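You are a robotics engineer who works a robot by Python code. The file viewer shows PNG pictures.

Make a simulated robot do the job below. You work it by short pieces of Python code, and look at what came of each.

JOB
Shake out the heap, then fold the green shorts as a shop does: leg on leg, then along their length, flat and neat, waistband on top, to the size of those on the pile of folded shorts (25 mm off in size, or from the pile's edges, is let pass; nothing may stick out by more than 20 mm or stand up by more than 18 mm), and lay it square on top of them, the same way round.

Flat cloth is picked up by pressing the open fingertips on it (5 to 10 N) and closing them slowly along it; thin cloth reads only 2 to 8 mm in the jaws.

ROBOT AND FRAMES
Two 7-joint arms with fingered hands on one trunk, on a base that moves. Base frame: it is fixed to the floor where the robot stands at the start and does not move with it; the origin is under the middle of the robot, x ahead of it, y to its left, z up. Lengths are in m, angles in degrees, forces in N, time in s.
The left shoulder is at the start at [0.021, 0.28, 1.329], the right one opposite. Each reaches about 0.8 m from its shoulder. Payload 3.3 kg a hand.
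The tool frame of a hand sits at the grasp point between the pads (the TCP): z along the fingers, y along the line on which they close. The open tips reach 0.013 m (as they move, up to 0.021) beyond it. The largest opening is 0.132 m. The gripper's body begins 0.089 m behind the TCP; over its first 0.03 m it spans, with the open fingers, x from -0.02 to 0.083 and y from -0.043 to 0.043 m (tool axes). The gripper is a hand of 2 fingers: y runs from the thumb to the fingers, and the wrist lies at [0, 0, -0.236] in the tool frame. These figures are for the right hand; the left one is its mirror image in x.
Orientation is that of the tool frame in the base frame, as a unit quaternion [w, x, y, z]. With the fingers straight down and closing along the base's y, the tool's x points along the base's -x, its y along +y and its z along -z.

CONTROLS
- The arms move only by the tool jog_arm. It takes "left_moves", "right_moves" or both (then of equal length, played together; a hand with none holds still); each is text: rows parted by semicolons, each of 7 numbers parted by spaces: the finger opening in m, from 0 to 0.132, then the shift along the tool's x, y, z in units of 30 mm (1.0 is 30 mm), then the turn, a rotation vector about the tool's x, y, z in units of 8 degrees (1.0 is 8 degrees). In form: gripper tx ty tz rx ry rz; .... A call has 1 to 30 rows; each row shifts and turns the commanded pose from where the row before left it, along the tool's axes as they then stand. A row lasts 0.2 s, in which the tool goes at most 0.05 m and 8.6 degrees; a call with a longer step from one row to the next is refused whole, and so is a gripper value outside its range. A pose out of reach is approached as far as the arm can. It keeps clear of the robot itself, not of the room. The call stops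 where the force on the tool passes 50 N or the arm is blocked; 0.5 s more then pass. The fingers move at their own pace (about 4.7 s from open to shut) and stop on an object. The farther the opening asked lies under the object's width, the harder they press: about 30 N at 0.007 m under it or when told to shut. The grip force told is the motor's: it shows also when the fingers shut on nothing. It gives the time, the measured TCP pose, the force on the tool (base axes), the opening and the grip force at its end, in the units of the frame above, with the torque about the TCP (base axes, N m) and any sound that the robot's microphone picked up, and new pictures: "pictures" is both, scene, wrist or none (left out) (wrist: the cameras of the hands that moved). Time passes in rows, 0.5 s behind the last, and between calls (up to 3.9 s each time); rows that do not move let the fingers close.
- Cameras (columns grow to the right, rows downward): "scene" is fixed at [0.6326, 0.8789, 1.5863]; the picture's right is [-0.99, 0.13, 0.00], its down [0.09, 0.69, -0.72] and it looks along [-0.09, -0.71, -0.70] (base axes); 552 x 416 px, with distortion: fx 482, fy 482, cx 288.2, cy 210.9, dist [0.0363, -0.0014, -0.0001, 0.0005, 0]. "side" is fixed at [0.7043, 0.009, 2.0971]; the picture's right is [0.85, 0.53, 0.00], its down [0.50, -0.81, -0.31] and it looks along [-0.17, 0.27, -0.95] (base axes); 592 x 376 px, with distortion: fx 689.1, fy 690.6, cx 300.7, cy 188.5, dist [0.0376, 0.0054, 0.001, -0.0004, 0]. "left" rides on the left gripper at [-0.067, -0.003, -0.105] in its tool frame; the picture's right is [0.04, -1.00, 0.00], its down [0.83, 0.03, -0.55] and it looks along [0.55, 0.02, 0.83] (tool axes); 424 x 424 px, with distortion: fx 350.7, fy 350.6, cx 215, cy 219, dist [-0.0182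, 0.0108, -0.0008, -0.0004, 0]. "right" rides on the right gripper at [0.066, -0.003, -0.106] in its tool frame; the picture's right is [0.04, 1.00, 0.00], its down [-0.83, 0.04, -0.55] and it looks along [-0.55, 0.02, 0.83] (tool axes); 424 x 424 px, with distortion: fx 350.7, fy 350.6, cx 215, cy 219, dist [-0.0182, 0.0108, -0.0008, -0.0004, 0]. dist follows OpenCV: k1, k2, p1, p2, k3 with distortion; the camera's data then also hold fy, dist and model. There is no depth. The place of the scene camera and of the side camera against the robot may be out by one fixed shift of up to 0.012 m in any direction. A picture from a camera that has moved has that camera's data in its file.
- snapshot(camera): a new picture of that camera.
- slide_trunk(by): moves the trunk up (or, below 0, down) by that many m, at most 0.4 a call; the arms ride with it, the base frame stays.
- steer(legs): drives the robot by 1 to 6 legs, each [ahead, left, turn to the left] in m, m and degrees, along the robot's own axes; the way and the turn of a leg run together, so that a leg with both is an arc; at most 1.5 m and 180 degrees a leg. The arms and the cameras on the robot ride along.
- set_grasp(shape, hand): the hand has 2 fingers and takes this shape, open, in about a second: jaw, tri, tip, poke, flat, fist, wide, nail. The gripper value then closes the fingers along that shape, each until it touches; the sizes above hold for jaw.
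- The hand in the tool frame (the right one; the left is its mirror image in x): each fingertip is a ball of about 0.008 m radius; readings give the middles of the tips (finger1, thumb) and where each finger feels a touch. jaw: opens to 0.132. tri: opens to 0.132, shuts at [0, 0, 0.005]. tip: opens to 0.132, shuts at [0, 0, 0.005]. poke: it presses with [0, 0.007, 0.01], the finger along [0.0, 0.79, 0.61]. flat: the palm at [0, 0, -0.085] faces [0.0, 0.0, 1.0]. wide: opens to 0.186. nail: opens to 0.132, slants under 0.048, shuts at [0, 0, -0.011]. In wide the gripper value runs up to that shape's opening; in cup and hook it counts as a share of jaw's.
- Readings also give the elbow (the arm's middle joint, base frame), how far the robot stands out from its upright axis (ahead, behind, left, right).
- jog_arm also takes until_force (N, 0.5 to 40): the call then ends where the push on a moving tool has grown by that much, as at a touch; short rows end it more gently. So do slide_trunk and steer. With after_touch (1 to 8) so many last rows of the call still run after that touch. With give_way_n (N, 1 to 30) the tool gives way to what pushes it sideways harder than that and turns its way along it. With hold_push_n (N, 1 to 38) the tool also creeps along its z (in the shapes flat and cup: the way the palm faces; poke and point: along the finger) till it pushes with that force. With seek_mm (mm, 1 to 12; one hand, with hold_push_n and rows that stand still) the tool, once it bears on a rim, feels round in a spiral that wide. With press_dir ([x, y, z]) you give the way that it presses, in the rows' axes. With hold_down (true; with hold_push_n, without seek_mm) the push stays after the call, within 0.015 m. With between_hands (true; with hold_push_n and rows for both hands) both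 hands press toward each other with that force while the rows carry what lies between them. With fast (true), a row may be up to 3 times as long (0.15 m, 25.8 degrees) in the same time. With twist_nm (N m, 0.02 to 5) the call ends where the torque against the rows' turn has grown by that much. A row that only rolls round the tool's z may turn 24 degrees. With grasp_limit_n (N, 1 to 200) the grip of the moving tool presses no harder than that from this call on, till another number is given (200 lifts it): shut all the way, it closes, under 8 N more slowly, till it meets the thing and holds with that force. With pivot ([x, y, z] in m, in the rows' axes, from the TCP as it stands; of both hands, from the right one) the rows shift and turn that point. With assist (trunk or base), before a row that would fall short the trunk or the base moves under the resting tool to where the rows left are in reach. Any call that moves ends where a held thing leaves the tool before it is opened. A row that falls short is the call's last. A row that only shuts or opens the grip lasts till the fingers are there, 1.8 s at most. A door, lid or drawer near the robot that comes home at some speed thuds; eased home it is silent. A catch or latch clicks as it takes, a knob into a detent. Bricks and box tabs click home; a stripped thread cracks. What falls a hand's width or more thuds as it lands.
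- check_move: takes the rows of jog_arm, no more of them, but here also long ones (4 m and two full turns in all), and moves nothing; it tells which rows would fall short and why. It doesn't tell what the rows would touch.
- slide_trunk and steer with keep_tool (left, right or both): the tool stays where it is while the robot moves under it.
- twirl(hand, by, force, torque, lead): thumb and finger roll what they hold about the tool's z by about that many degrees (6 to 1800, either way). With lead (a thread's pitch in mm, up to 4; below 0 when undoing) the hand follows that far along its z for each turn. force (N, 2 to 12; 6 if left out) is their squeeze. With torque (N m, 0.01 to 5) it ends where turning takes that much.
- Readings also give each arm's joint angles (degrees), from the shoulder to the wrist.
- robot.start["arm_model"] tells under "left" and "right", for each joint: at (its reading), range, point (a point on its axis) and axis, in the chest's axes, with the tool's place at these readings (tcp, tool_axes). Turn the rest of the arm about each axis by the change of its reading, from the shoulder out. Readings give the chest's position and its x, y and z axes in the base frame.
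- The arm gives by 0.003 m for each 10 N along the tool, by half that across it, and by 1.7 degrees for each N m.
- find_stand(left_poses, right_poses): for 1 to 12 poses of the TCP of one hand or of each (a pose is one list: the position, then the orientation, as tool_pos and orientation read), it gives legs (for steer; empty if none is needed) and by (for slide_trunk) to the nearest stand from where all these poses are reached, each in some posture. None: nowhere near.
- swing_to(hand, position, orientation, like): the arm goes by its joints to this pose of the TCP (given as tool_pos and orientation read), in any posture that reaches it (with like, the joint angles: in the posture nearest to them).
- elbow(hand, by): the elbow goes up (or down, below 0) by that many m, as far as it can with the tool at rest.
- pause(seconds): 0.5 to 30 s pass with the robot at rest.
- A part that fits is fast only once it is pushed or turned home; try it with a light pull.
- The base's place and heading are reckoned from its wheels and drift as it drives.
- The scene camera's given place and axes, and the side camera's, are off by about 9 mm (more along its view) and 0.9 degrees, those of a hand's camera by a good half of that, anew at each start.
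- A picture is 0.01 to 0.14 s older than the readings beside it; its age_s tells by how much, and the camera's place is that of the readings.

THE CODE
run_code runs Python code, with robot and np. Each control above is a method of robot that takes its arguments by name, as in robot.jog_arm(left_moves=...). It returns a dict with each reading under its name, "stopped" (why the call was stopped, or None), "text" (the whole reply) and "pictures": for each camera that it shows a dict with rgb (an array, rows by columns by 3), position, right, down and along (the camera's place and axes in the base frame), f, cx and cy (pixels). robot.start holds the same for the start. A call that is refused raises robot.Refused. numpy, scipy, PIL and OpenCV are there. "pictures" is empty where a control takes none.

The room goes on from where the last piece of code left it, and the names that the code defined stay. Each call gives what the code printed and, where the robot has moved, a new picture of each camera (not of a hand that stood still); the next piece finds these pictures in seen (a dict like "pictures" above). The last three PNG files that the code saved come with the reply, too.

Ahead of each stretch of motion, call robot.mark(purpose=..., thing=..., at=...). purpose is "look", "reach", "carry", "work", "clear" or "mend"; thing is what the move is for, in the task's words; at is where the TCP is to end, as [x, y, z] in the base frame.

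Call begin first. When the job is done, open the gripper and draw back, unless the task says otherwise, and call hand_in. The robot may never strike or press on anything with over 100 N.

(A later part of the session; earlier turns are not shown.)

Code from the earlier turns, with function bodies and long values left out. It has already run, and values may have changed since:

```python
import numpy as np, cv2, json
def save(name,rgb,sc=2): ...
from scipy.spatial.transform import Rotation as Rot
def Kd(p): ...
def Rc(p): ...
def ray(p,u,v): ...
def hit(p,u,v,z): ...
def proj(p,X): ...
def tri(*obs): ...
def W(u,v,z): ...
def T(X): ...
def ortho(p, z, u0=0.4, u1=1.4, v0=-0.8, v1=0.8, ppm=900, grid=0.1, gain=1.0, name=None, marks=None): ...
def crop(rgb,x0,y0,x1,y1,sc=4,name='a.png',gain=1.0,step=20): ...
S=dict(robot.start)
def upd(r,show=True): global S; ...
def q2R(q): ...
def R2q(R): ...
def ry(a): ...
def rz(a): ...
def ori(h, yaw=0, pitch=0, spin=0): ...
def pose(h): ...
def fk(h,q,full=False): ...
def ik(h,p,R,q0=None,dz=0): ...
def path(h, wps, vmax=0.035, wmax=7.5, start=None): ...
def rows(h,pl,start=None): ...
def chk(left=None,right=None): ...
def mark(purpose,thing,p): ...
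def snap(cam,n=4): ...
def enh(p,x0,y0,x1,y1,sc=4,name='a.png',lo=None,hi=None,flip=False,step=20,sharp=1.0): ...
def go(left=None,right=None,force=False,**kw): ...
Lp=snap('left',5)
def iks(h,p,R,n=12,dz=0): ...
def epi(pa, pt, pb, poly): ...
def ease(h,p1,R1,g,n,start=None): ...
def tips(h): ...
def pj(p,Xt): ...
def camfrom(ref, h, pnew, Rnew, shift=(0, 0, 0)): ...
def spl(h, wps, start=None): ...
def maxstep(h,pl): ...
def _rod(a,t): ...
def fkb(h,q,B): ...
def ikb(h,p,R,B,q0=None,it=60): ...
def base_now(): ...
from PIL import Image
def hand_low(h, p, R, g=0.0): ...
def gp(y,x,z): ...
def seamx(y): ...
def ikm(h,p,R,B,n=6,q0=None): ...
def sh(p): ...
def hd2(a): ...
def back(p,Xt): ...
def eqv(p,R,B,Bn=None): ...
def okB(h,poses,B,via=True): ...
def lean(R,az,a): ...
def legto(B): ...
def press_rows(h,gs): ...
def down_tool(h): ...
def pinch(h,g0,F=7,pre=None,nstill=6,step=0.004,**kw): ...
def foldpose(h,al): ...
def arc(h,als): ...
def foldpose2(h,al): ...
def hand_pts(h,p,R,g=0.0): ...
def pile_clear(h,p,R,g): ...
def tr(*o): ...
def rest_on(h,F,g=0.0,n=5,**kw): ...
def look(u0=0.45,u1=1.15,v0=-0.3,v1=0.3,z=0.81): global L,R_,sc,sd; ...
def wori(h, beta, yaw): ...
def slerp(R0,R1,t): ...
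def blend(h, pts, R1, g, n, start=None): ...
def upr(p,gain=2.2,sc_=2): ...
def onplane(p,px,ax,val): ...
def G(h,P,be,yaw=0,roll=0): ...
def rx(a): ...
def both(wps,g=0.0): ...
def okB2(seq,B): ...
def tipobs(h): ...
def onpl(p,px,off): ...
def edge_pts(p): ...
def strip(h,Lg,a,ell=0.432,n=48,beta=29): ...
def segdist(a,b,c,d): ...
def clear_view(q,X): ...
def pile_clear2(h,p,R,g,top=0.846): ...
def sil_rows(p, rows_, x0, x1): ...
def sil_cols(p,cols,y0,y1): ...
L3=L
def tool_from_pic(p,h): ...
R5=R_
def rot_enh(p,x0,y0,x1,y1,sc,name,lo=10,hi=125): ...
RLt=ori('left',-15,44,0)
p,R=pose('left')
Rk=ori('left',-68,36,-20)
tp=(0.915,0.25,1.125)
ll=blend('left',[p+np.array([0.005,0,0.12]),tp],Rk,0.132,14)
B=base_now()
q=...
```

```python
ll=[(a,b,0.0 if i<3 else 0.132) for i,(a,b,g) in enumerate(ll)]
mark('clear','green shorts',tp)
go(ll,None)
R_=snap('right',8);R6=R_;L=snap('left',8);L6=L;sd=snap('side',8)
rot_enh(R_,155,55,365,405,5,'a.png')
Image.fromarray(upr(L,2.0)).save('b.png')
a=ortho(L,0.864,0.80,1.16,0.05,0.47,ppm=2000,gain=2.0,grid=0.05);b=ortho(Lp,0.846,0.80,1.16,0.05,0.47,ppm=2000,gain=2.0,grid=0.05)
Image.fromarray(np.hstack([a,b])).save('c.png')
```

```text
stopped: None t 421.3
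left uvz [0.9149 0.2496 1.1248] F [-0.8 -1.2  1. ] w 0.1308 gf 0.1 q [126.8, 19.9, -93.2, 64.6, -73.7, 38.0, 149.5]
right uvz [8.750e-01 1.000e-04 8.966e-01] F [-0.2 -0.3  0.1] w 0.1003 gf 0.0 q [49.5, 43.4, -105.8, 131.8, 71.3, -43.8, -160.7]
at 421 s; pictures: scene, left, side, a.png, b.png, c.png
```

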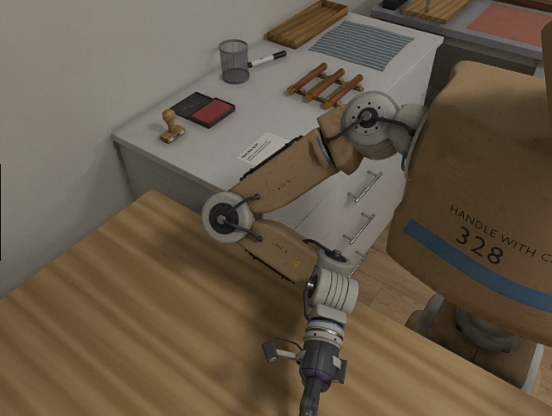

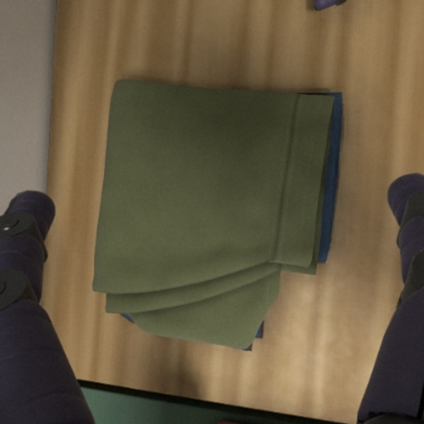

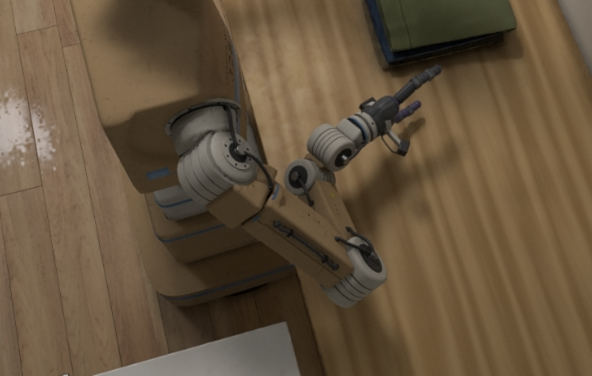

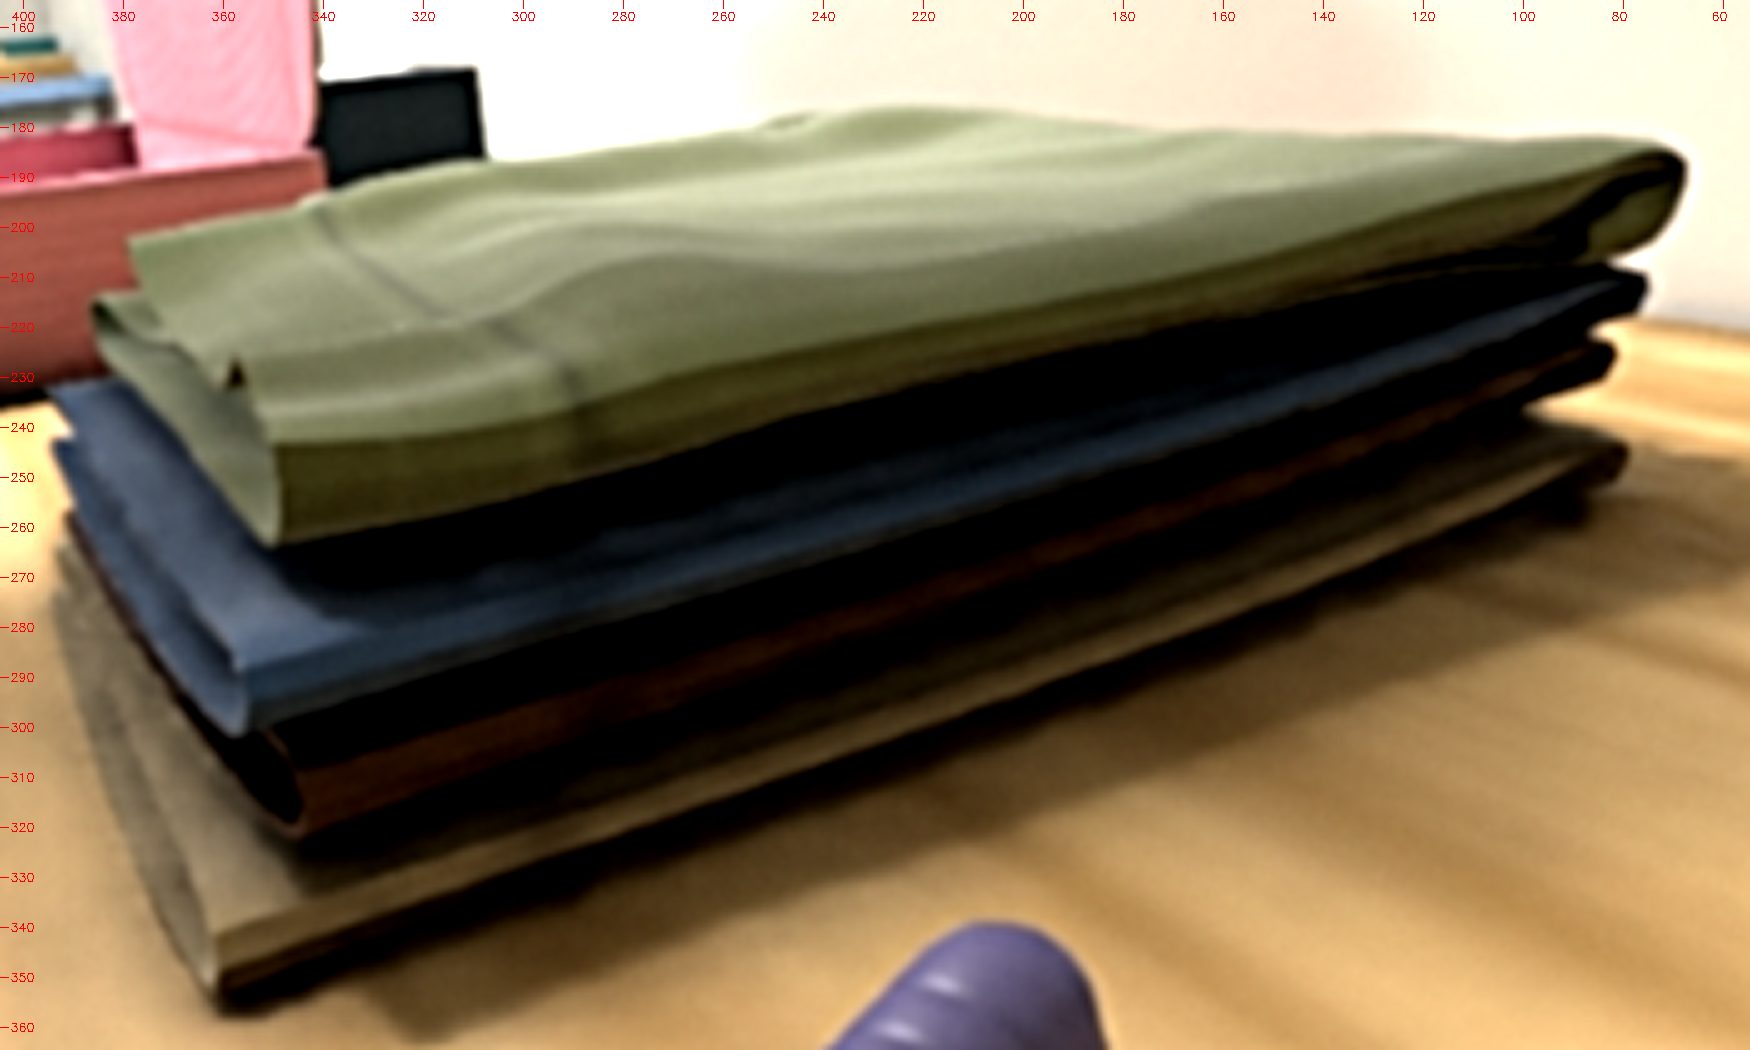

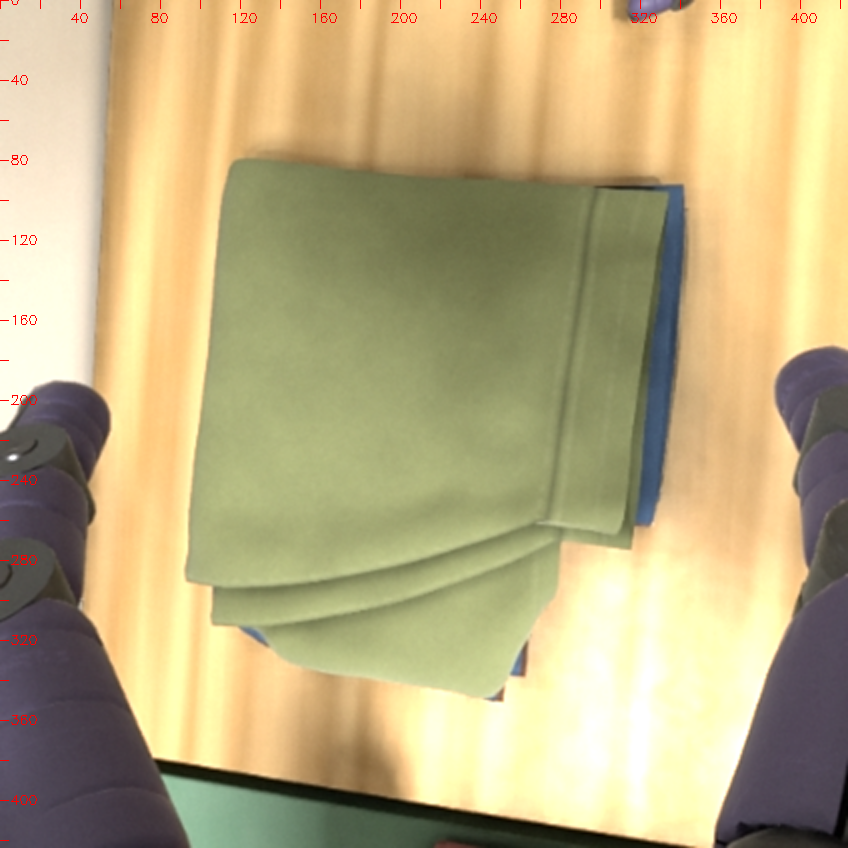

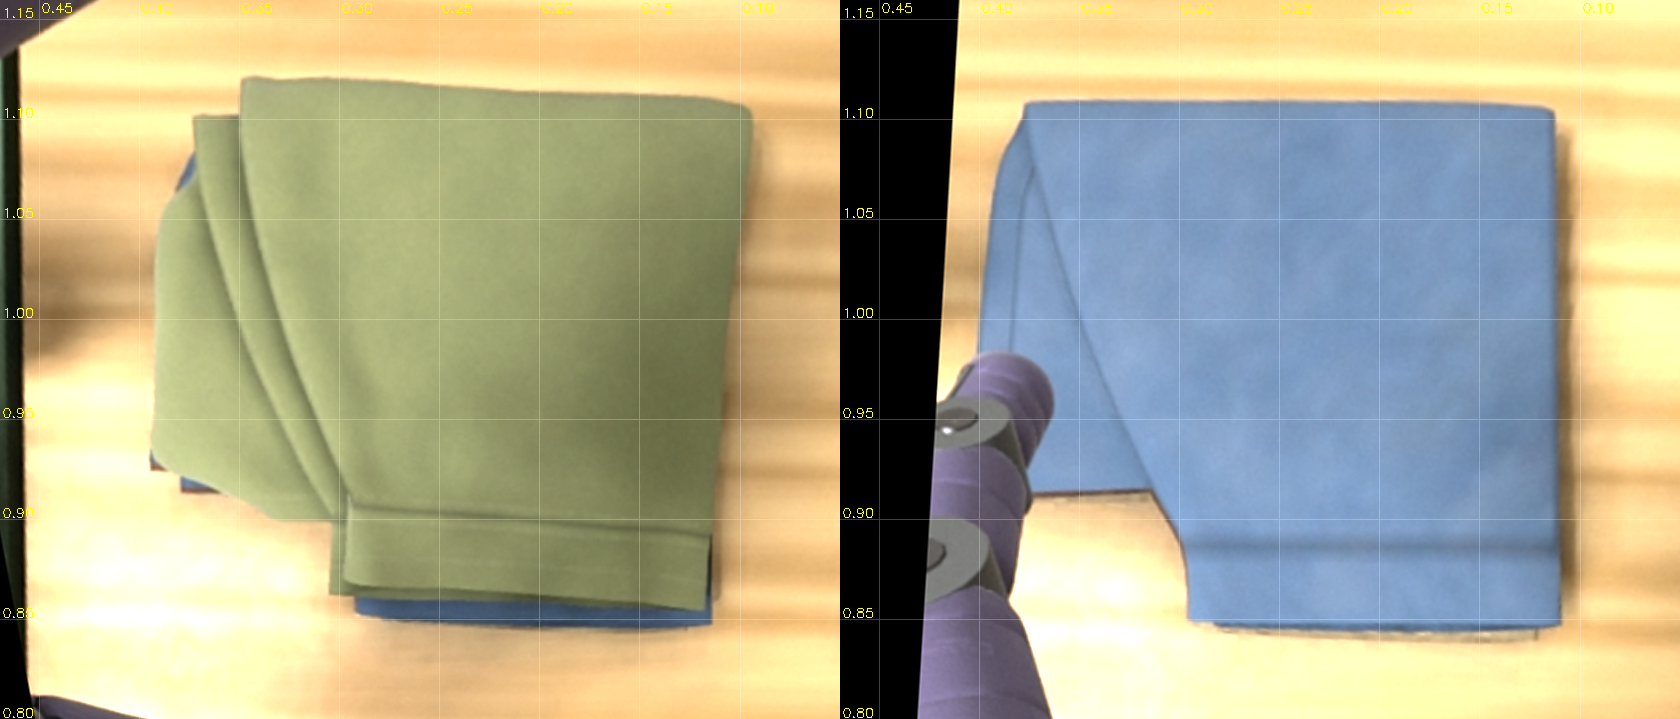

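```python
for n_,px,ax,v in [('fold left',(175.5,222),0,1.11),('fold mid',(181,160),0,1.105),('fold right',(182,78),0,1.103),('seam',(186.5,312),1,0.31),('waist left',(202.5,378),1,0.295),('pleat',(226,357),1,0.17),('ridge',(205,270),1,0.16),('pile top',(288,356),1,0.108)]:
    print(n_,onplane(R6,px,ax,v))
p,R=pose('right')
tp=(0.82,-0.08,1.03)
rr=blend('right',[(0.86,-0.04,0.96),tp],ori('right',22,70,-90),0.132,8)
chk(None,rr)
```

```text
fold left [1.11   0.3546 0.8753]
fold mid [1.105  0.2127 0.873 ]
fold right [1.103  0.0994 0.8769]
seam [0.949  0.31   0.8812]
waist left [0.8706 0.295  0.8752]
pleat [0.8615 0.17   0.8702]
ridge [0.9295 0.16   0.8763]
pile top [0.8435 0.108  0.8454]
right hand would fall short: row 4, 5, 6, 7, 8 (row 4: joint 4 at its end (1 is at the shoulder); short by 0.025 m and 1.0 degrees; the last pose is in reach with the trunk moved by 0.15 m; with assist the robot looks for a place from which the rows are in reach)
right fingertips at the last pose, as now bent (base frame): [[0.609, 0.534, 0.974], [0.624, 0.572, 1.084]]
at 421 s; pictures: scene, side
```

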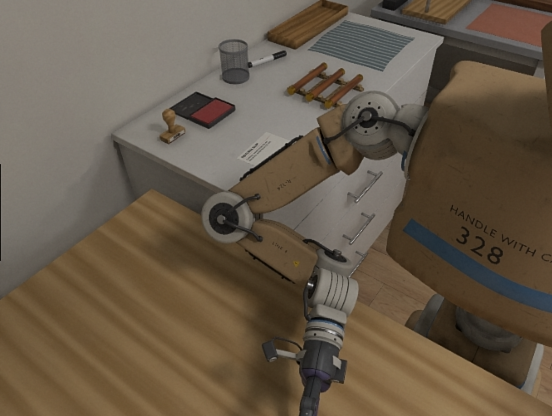

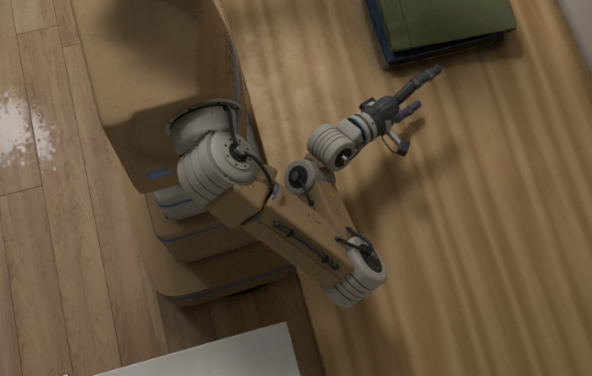

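```python
RL4=ori('left',8,50,-90)
tp=(0.968,0.305,0.888)
ll=blend('left',[(0.968,0.305,0.99),tp],RL4,0.0,18)
chk(ll,None)
q=None
for x in ll[2::3]:
    q,e1,e2=ikb('left',x[0],x[1],B,q);print(q,e1,fkb('left',q,B)[2][[3,5]].round(2).tolist())
```

```text
every row is in reach
left fingertips at the last pose, as now bent (base frame): [[0.462, 0.961, 0.942], [0.408, 0.883, 0.828]]
[122.  20. -96.  65. -71.  33. 149.] 0.1 [[0.66, 0.5, 1.28], [0.86, 0.38, 1.3]]
[118.  24. -95.  77. -68.  18. 153.] 0.2 [[0.66, 0.52, 1.26], [0.85, 0.37, 1.26]]
[113.  25. -98.  89. -64.  -2. 159.] 0.0 [[0.67, 0.52, 1.23], [0.83, 0.35, 1.19]]
[ 108.   21. -105.   95.  -63.  -23.  167.] 0.0 [[0.69, 0.5, 1.21], [0.81, 0.32, 1.12]]
[ 97.  17. -99.  94. -71. -40. 169.] 0.1 [[0.7, 0.49, 1.16], [0.8, 0.29, 1.07]]
[ 90.  15. -95.  92. -77. -50. 169.] 0.1 [[0.71, 0.48, 1.13], [0.79, 0.28, 1.04]]
at 421 s; pictures: scene, side
```

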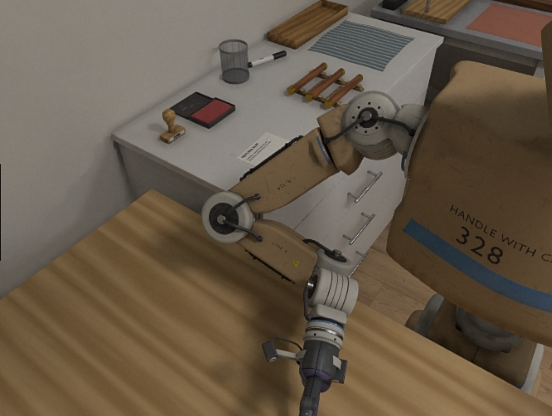

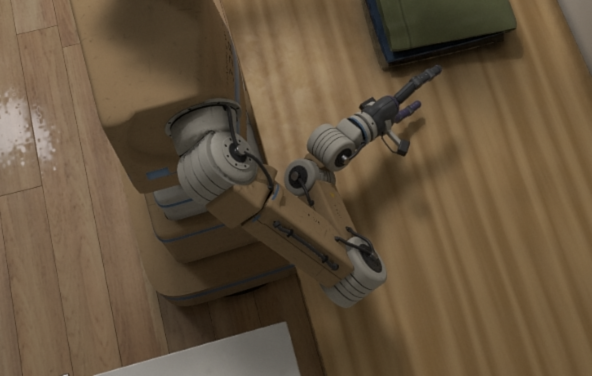

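```python
tp=(0.968,0.305,0.900)
ll=blend('left',[(0.968,0.305,0.99),tp],RL4,0.0,20)
mark('work','green shorts: press the side seam flat',(0.968,0.305,0.867))
go(ll,None)
assert S['left_grip_width']<0.004
p,R=pose('left')
go([(p+np.array([0,0,-0.005*i]),R,0.0) for i in range(1,9)],None,until_force=6.0)
R_=snap('right',6);L=snap('left',4)
rot_enh(R_,135,135,300,424,5,'a.png')
Image.fromarray(upr(L,2.2)).save('b.png')
```

```text
Traceback (most recent call last):
  File "code179", line 4, in <module>
    go(ll,None)
    ~~^^^^^^^^^
  File "code15", line 11, in go
    if not t.startswith('every row'): raise RuntimeError(t)
                                      ^^^^^^^^^^^^^^^^^^^^^
RuntimeError: left hand would fall short: row 20 (row 20: joint 5, 7 at its end (1 is at the shoulder); short by 0.004 m and 1.0 degrees; another posture of the arm reaches the last pose; with assist the robot looks for a place from which the rows are in reach)
left fingertips at the last pose, as now bent (base frame): [[0.462, 0.961, 0.954], [0.408, 0.883, 0.84]]
at 421 s; pictures: scene, side
```

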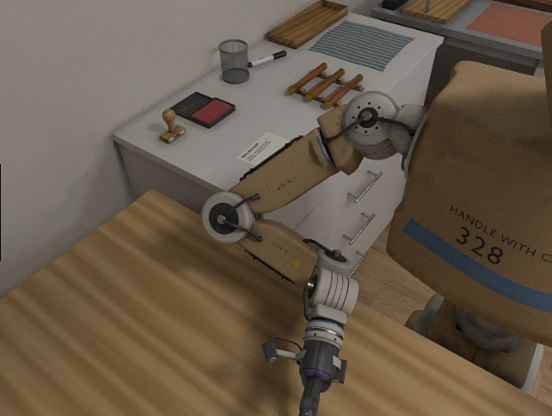

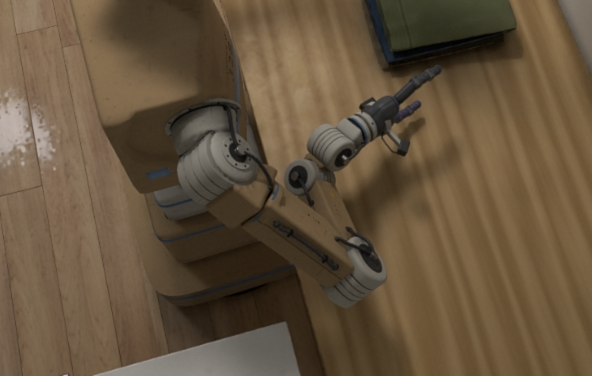

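```python
RL4=ori('left',0,50,-90)
tp=(0.968,0.303,0.900)
ll=blend('left',[(0.968,0.303,0.99),tp],RL4,0.0,20)
chk(ll+ease('left',(0.968,0.303,0.862),RL4,0,4,start=ll[-1]),None)
mark('work','green shorts: press the side seam flat',(0.968,0.303,0.867))
go(ll,None)
assert S['left_grip_width']<0.004
p,R=pose('left')
go([(p+np.array([0,0,-0.005*i]),R,0.0) for i in range(1,9)],None,until_force=6.0)
R_=snap('right',6);L=snap('left',4)
rot_enh(R_,135,135,300,424,5,'a.png')
Image.fromarray(upr(L,2.2)).save('b.png')
```

```text
every row is in reach
left fingertips at the last pose, as now bent (base frame): [[0.469, 0.955, 0.916], [0.404, 0.885, 0.802]]
stopped: None t 426.5
left uvz [0.9685 0.3032 0.9008] F [-1.8 -1.6  1.8] w 0.0 gf 3.0 q [102.5, 19.0, -106.3, 103.2, -65.9, -43.6, 168.1]
right uvz [0.8749 0.     0.8966] F [ 0.  -0.8  0.2] w 0.1003 gf 0.1 q [49.4, 43.4, -105.9, 131.5, 71.2, -43.6, -160.3]
stopped: stopped in row 8 (left hand): the force on the tool changed by as much as was asked; the commanded pose now lies on the row's line, as far along as the tool got t 428.7
left uvz [0.9683 0.3033 0.8695] F [-2.3 -0.8  4.7] w 0.0 gf 29.9 q [93.7, 20.7, -101.0, 101.0, -64.7, -49.8, 160.8]
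right uvz [8.750e-01 1.000e-04 8.966e-01] F [-0.2 -0.6 -0.1] w 0.1003 gf 0.0 q [49.5, 43.4, -105.9, 131.7, 71.2, -43.8, -160.4]
at 429 s; pictures: scene, left, side, a.png, b.png
```

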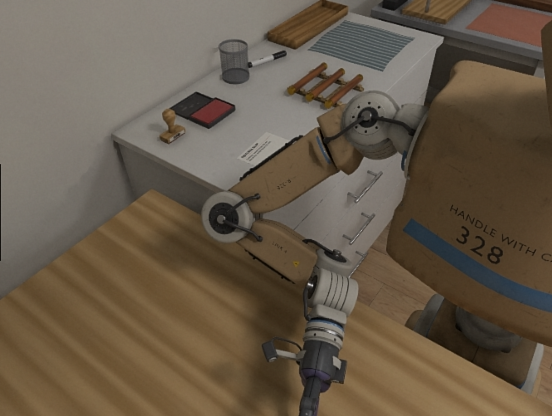

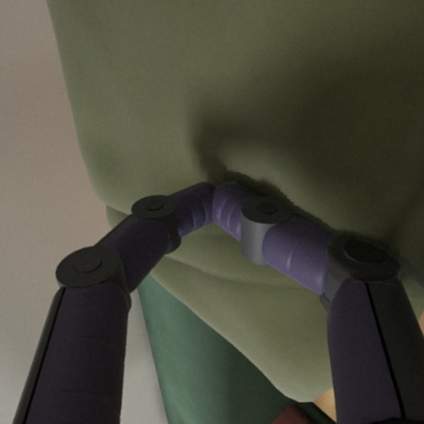

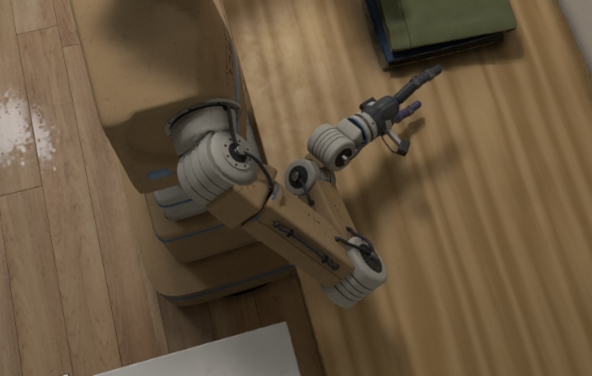

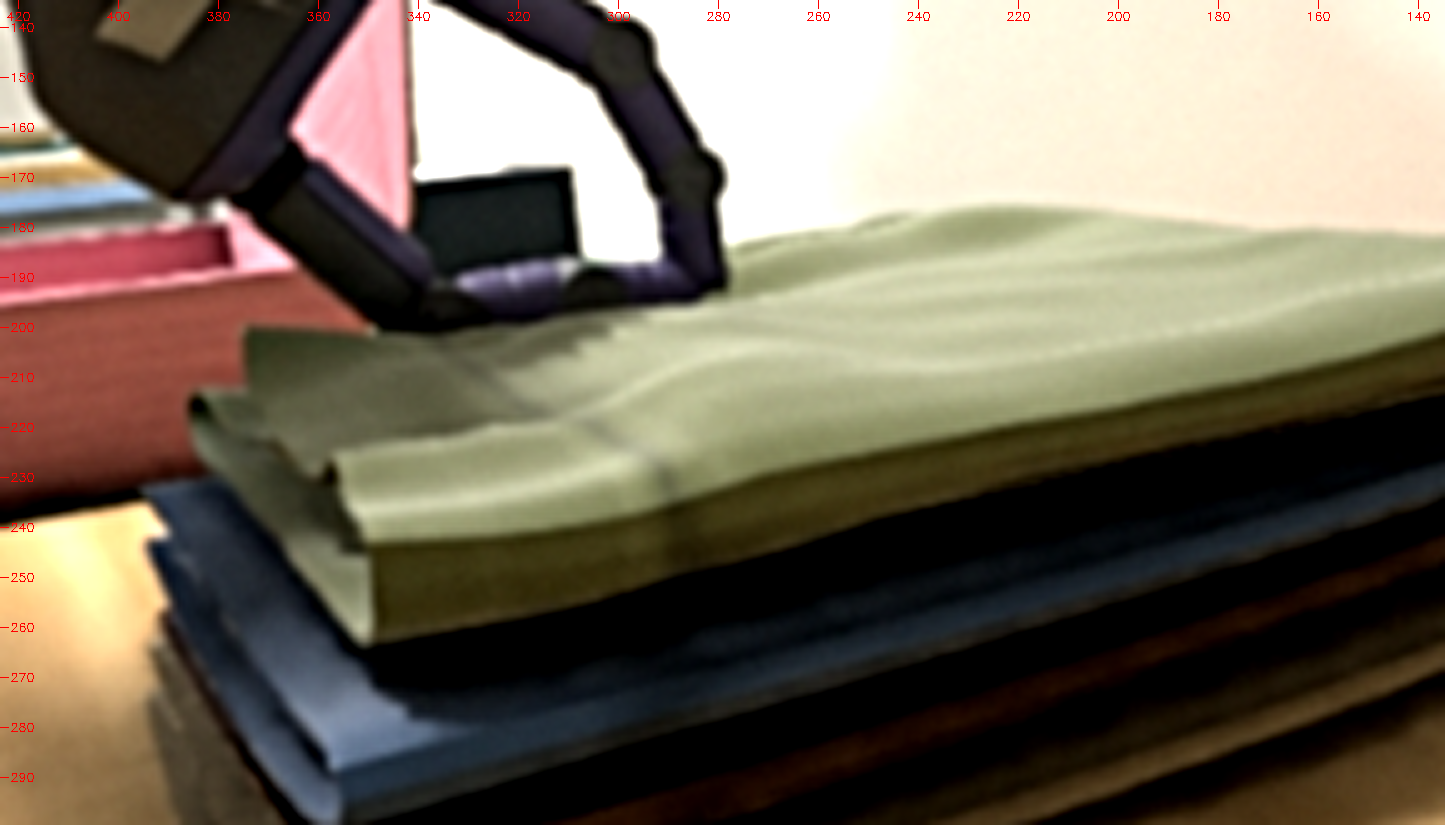

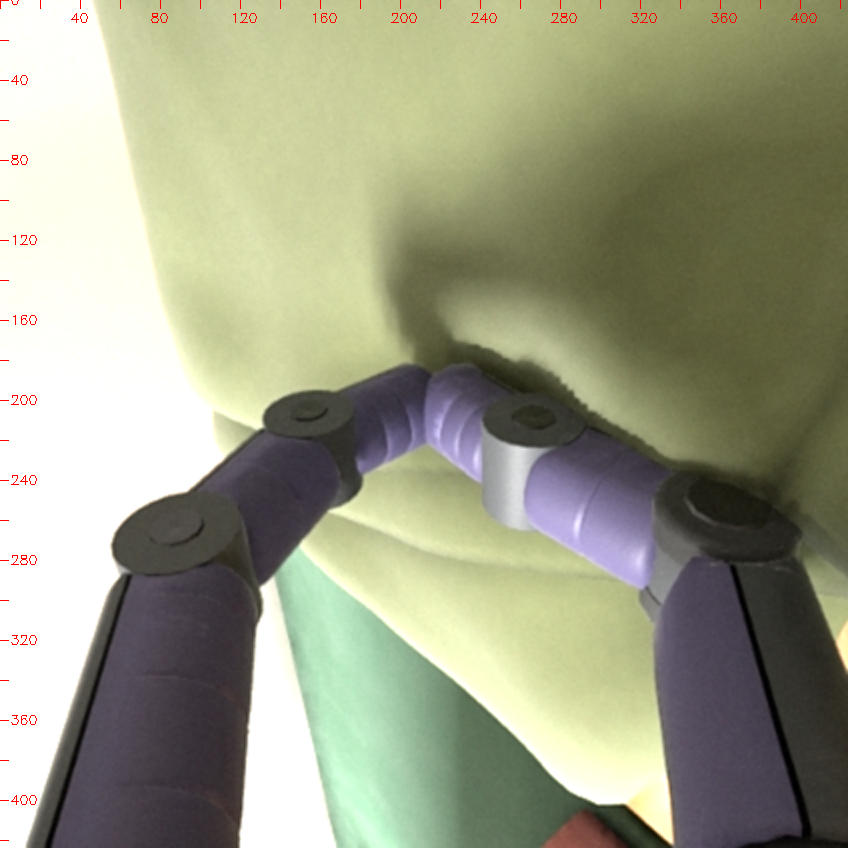

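```python
p,R=pose('left');ft=np.array(S['left_fingertips']);print(ft)
P=[p+R@f for f in ft];print(np.round(P,4));print(pj(R_,np.array(P)))
rot_enh(R_,140,265,215,350,12,'a.png',lo=0,hi=110)
print(pj(R_,np.array([[0.843,0.108,0.846],[0.848,0.295,0.846],[1.11,0.107,0.846],[1.11,0.378,0.846],[0.95,0.305,0.87],[0.95,0.305,0.88]])))
```

```text
[[ 0.0003  0.0065  0.0048]
 [-0.0004 -0.0039  0.0028]]
[[0.9762 0.3036 0.8714]
 [0.968  0.3029 0.8647]]
[[191.9078407  287.90873083]
 [198.28392688 293.26715148]]
[[287.4919825  357.07590975]
 [233.81157905 396.5929107 ]
 [211.72462672  80.73497533]
 [193.19829652 228.68606832]
 [195.9732797  308.48728196]
 [187.67665706 309.52758404]]
at 429 s; pictures: a.png
```

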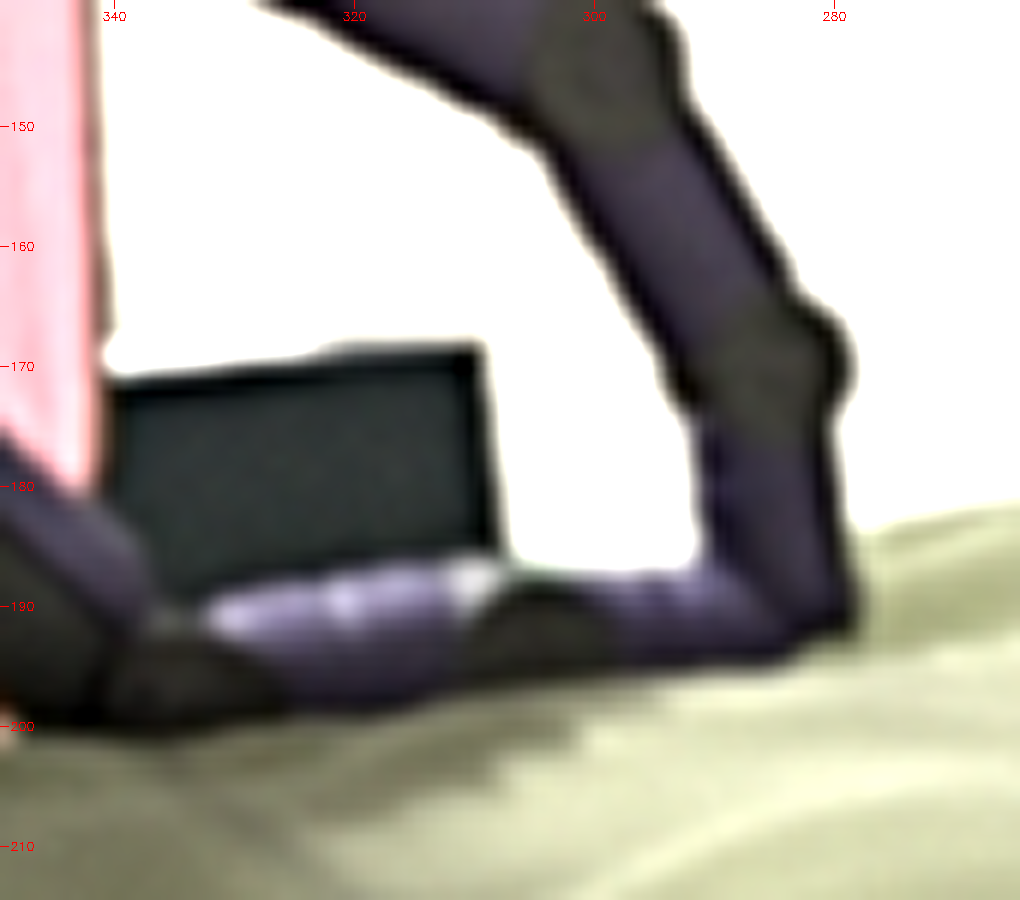

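```python
st=pose('left')
pp=(1.036,0.329,0.8680)
ll=blend('left',[(st[0][0],st[0][1],0.93),(pp[0],pp[1],0.93),pp],ori('left',8,50,-90),0,8)
ll+=[ll[-1]]*4
mark('work','green shorts: press the side seam flat',pp)
go(ll,None)
p,R=pose('left')
Rk=ori('left',-55,37,-35);tp=(0.895,0.25,1.125)
ll=blend('left',[p+np.array([0,0,0.14]),tp],Rk,0.132,15)
ll=[(a,b,0.0 if i<3 else 0.132) for i,(a,b,g) in enumerate(ll)]
mark('clear','green shorts',tp)
go(ll,None)
R_=snap('right',8);R7=R_;L=snap('left',8);L7=L
rot_enh(R_,155,55,365,405,5,'a.png')
a=ortho(L,0.864,0.80,1.16,0.05,0.47,ppm=2000,gain=2.0,grid=0.05);b=ortho(Lp,0.846,0.80,1.16,0.05,0.47,ppm=2000,gain=2.0,grid=0.05)
Image.fromarray(np.hstack([a,b])).save('c.png')
```

```text
stopped: None t 431.3
left uvz [1.0355 0.3291 0.8691] F [-3.9 -0.8  6.6] w 0.0 gf 30.3 q [93.1, 15.9, -101.1, 79.3, -57.6, -43.5, 151.2]
right uvz [ 8.748e-01 -1.000e-04  8.966e-01] F [ 0.  -0.6  0. ] w 0.1003 gf 0.1 q [49.5, 43.4, -105.8, 131.7, 71.2, -43.9, -160.5]
stopped: None t 434.7
left uvz [0.8936 0.2501 1.1225] F [-1.1 -1.   1.2] w 0.1318 gf 0.1 q [124.5, 27.9, -83.4, 86.6, -73.5, 21.8, 159.4]
right uvz [8.748e-01 3.000e-04 8.966e-01] F [-0.4 -0.3 -0.1] w 0.1003 gf 0.1 q [49.4, 43.4, -105.9, 131.6, 71.2, -43.7, -160.4]
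at 435 s; pictures: scene, left, side, a.png, c.png
```

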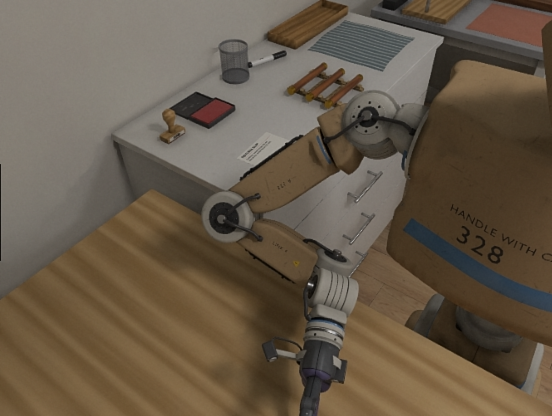

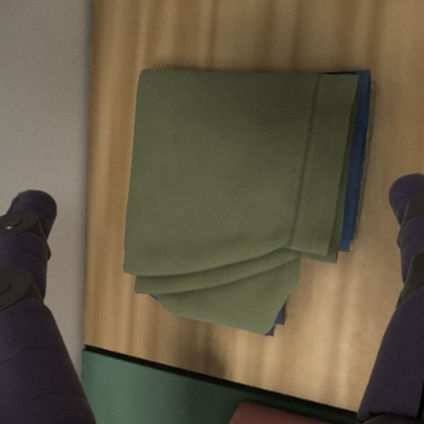

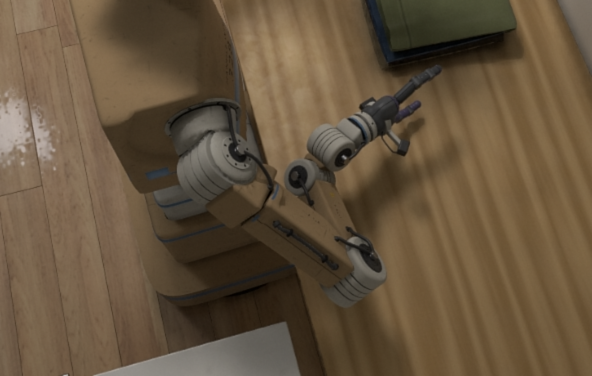

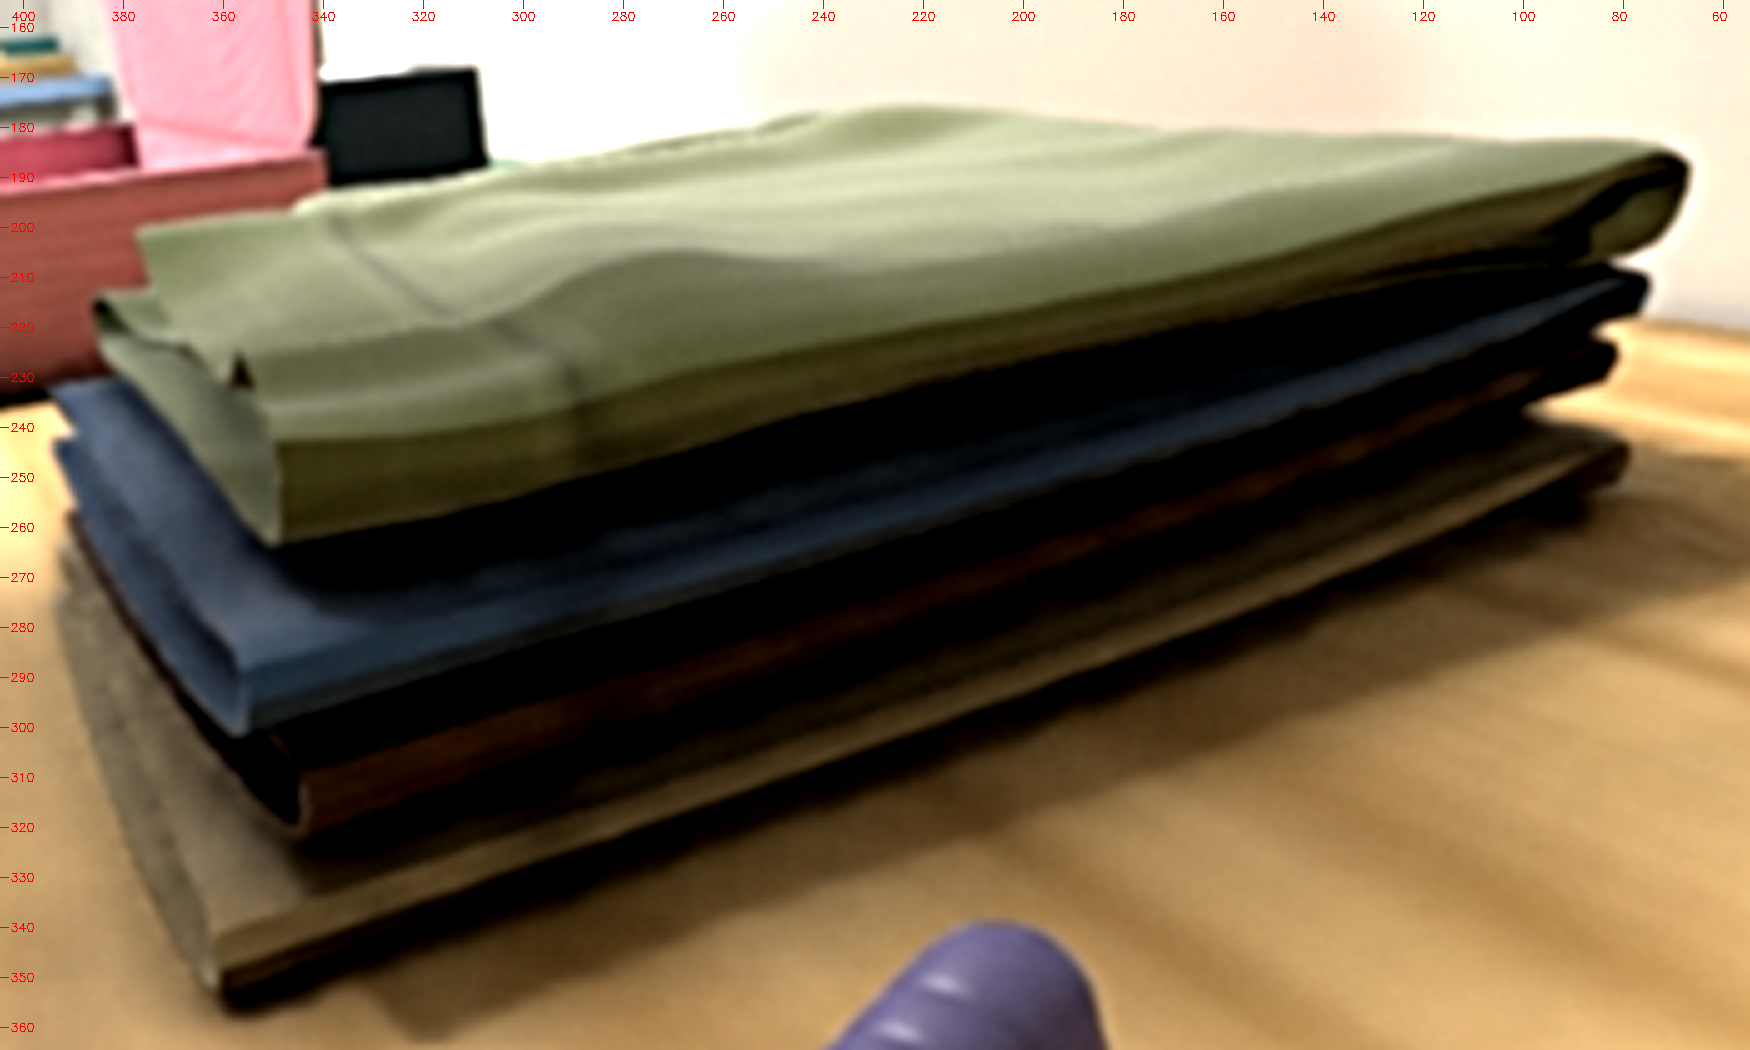

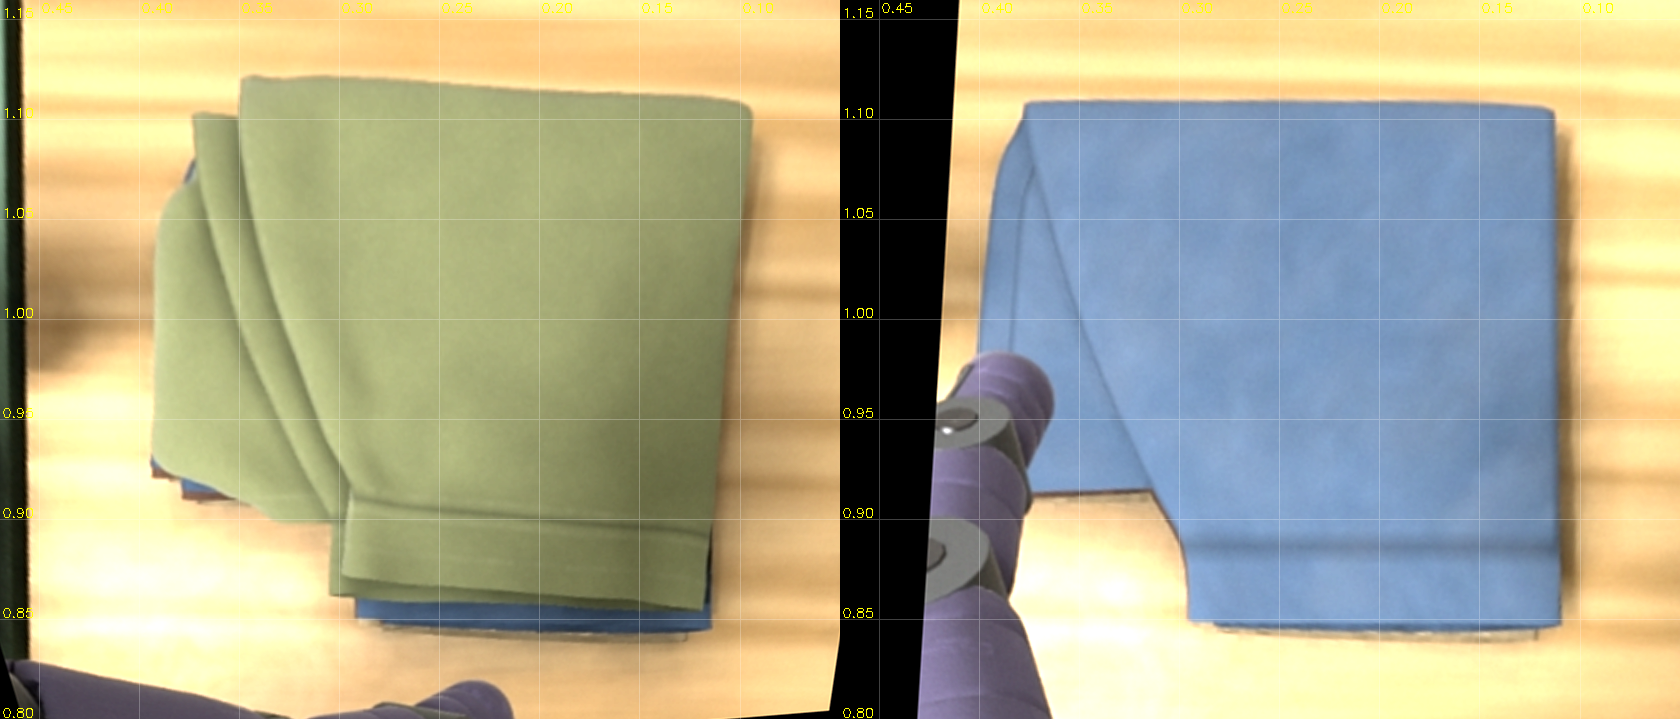

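```python
p,R=pose('right')
tp=(0.90,-0.15,0.97)
rr=blend('right',[tp],ori('right',10,70,-90),0.132,8)
r=chk(None,rr)
if r['text'].startswith('every row'):
    mark('clear','green shorts',tp)
    go(None,rr)
    R_=snap('right',6);L=snap('left',6)
    Image.fromarray(np.hstack([np.ascontiguousarray(np.rot90(upr(R_,2.0),-1)),np.ascontiguousarray(np.rot90(upr(L,2.0),-1))])).save('a.png')
    print('change in left picture',np.abs(L['f32']-L7['f32'])[60:340,110:380].mean())
```

```text
every row is in reach
right fingertips at the last pose, as now bent (base frame): [[0.713, 0.547, 0.914], [0.734, 0.58, 1.024]]
stopped: None t 437.3
left uvz [0.8939 0.2493 1.123 ] F [-0.9 -1.1  1.2] w 0.1318 gf 0.0 q [124.6, 27.8, -83.5, 86.4, -73.6, 22.0, 159.2]
right uvz [ 0.9001 -0.1501  0.9704] F [-0.3 -0.7  0. ] w 0.1317 gf 0.1 q [88.6, 78.3, -106.5, 141.4, 1.2, -55.5, -90.3]
change in left picture 2.901407
at 437 s; pictures: scene, right, side, a.png
```

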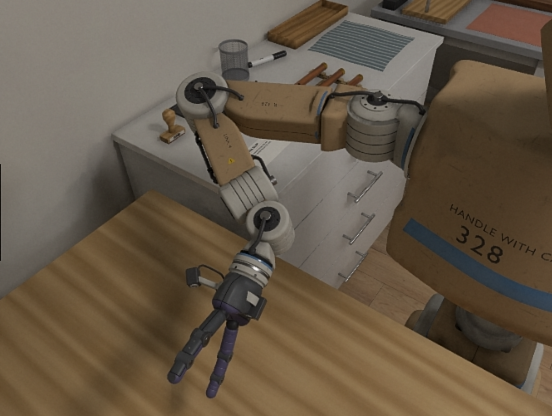

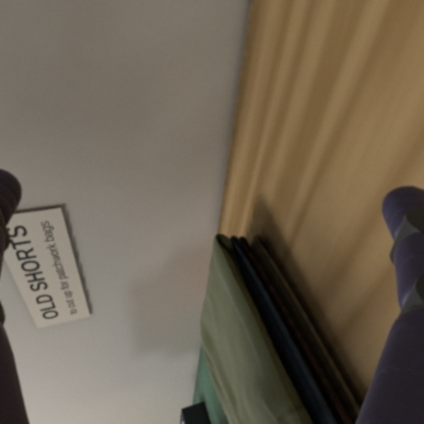

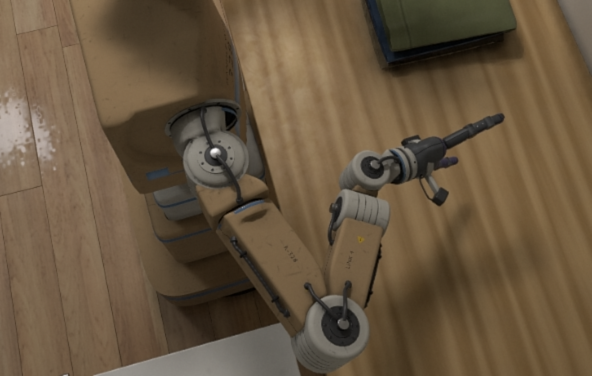

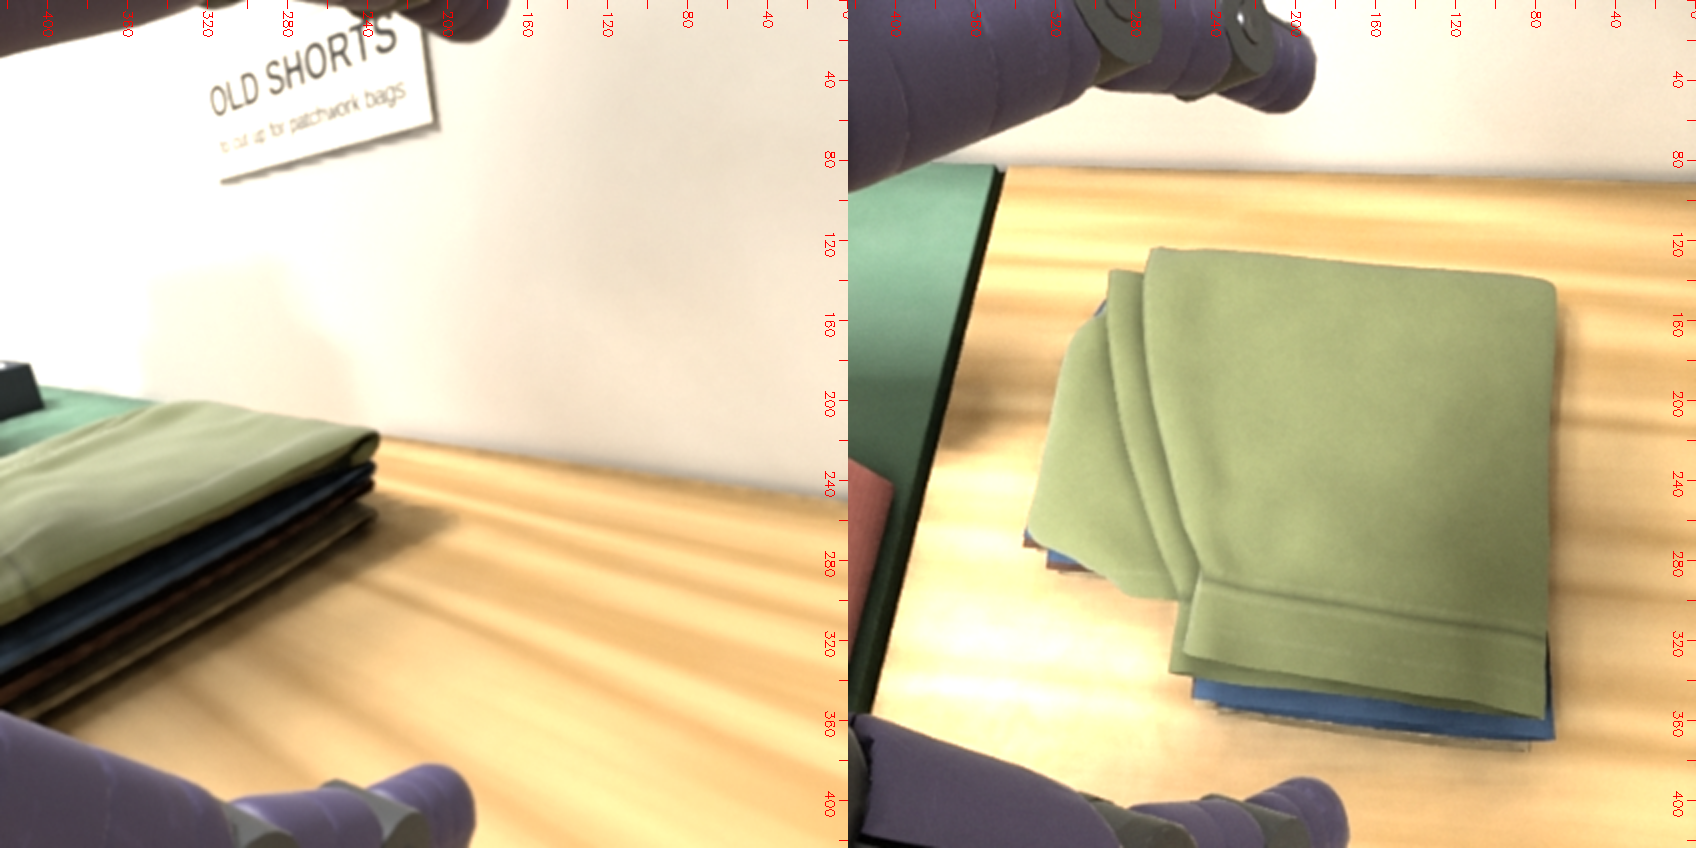

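```python
sc=snap('scene',4)
a=robot.start['pictures']['scene']['rgb']
Image.fromarray(np.clip(np.hstack([a,sc['rgb']])*1.4,0,255).astype(np.uint8)).resize((1656,624),Image.LANCZOS).save('a.png')
print(S['left_grip_width'],S['right_grip_width'],T(np.array(S['right_elbow'])))
```

```text
0.1318 0.1317 [ 0.55080816 -0.41700644  1.116     ]
at 437 s; pictures: a.png
```

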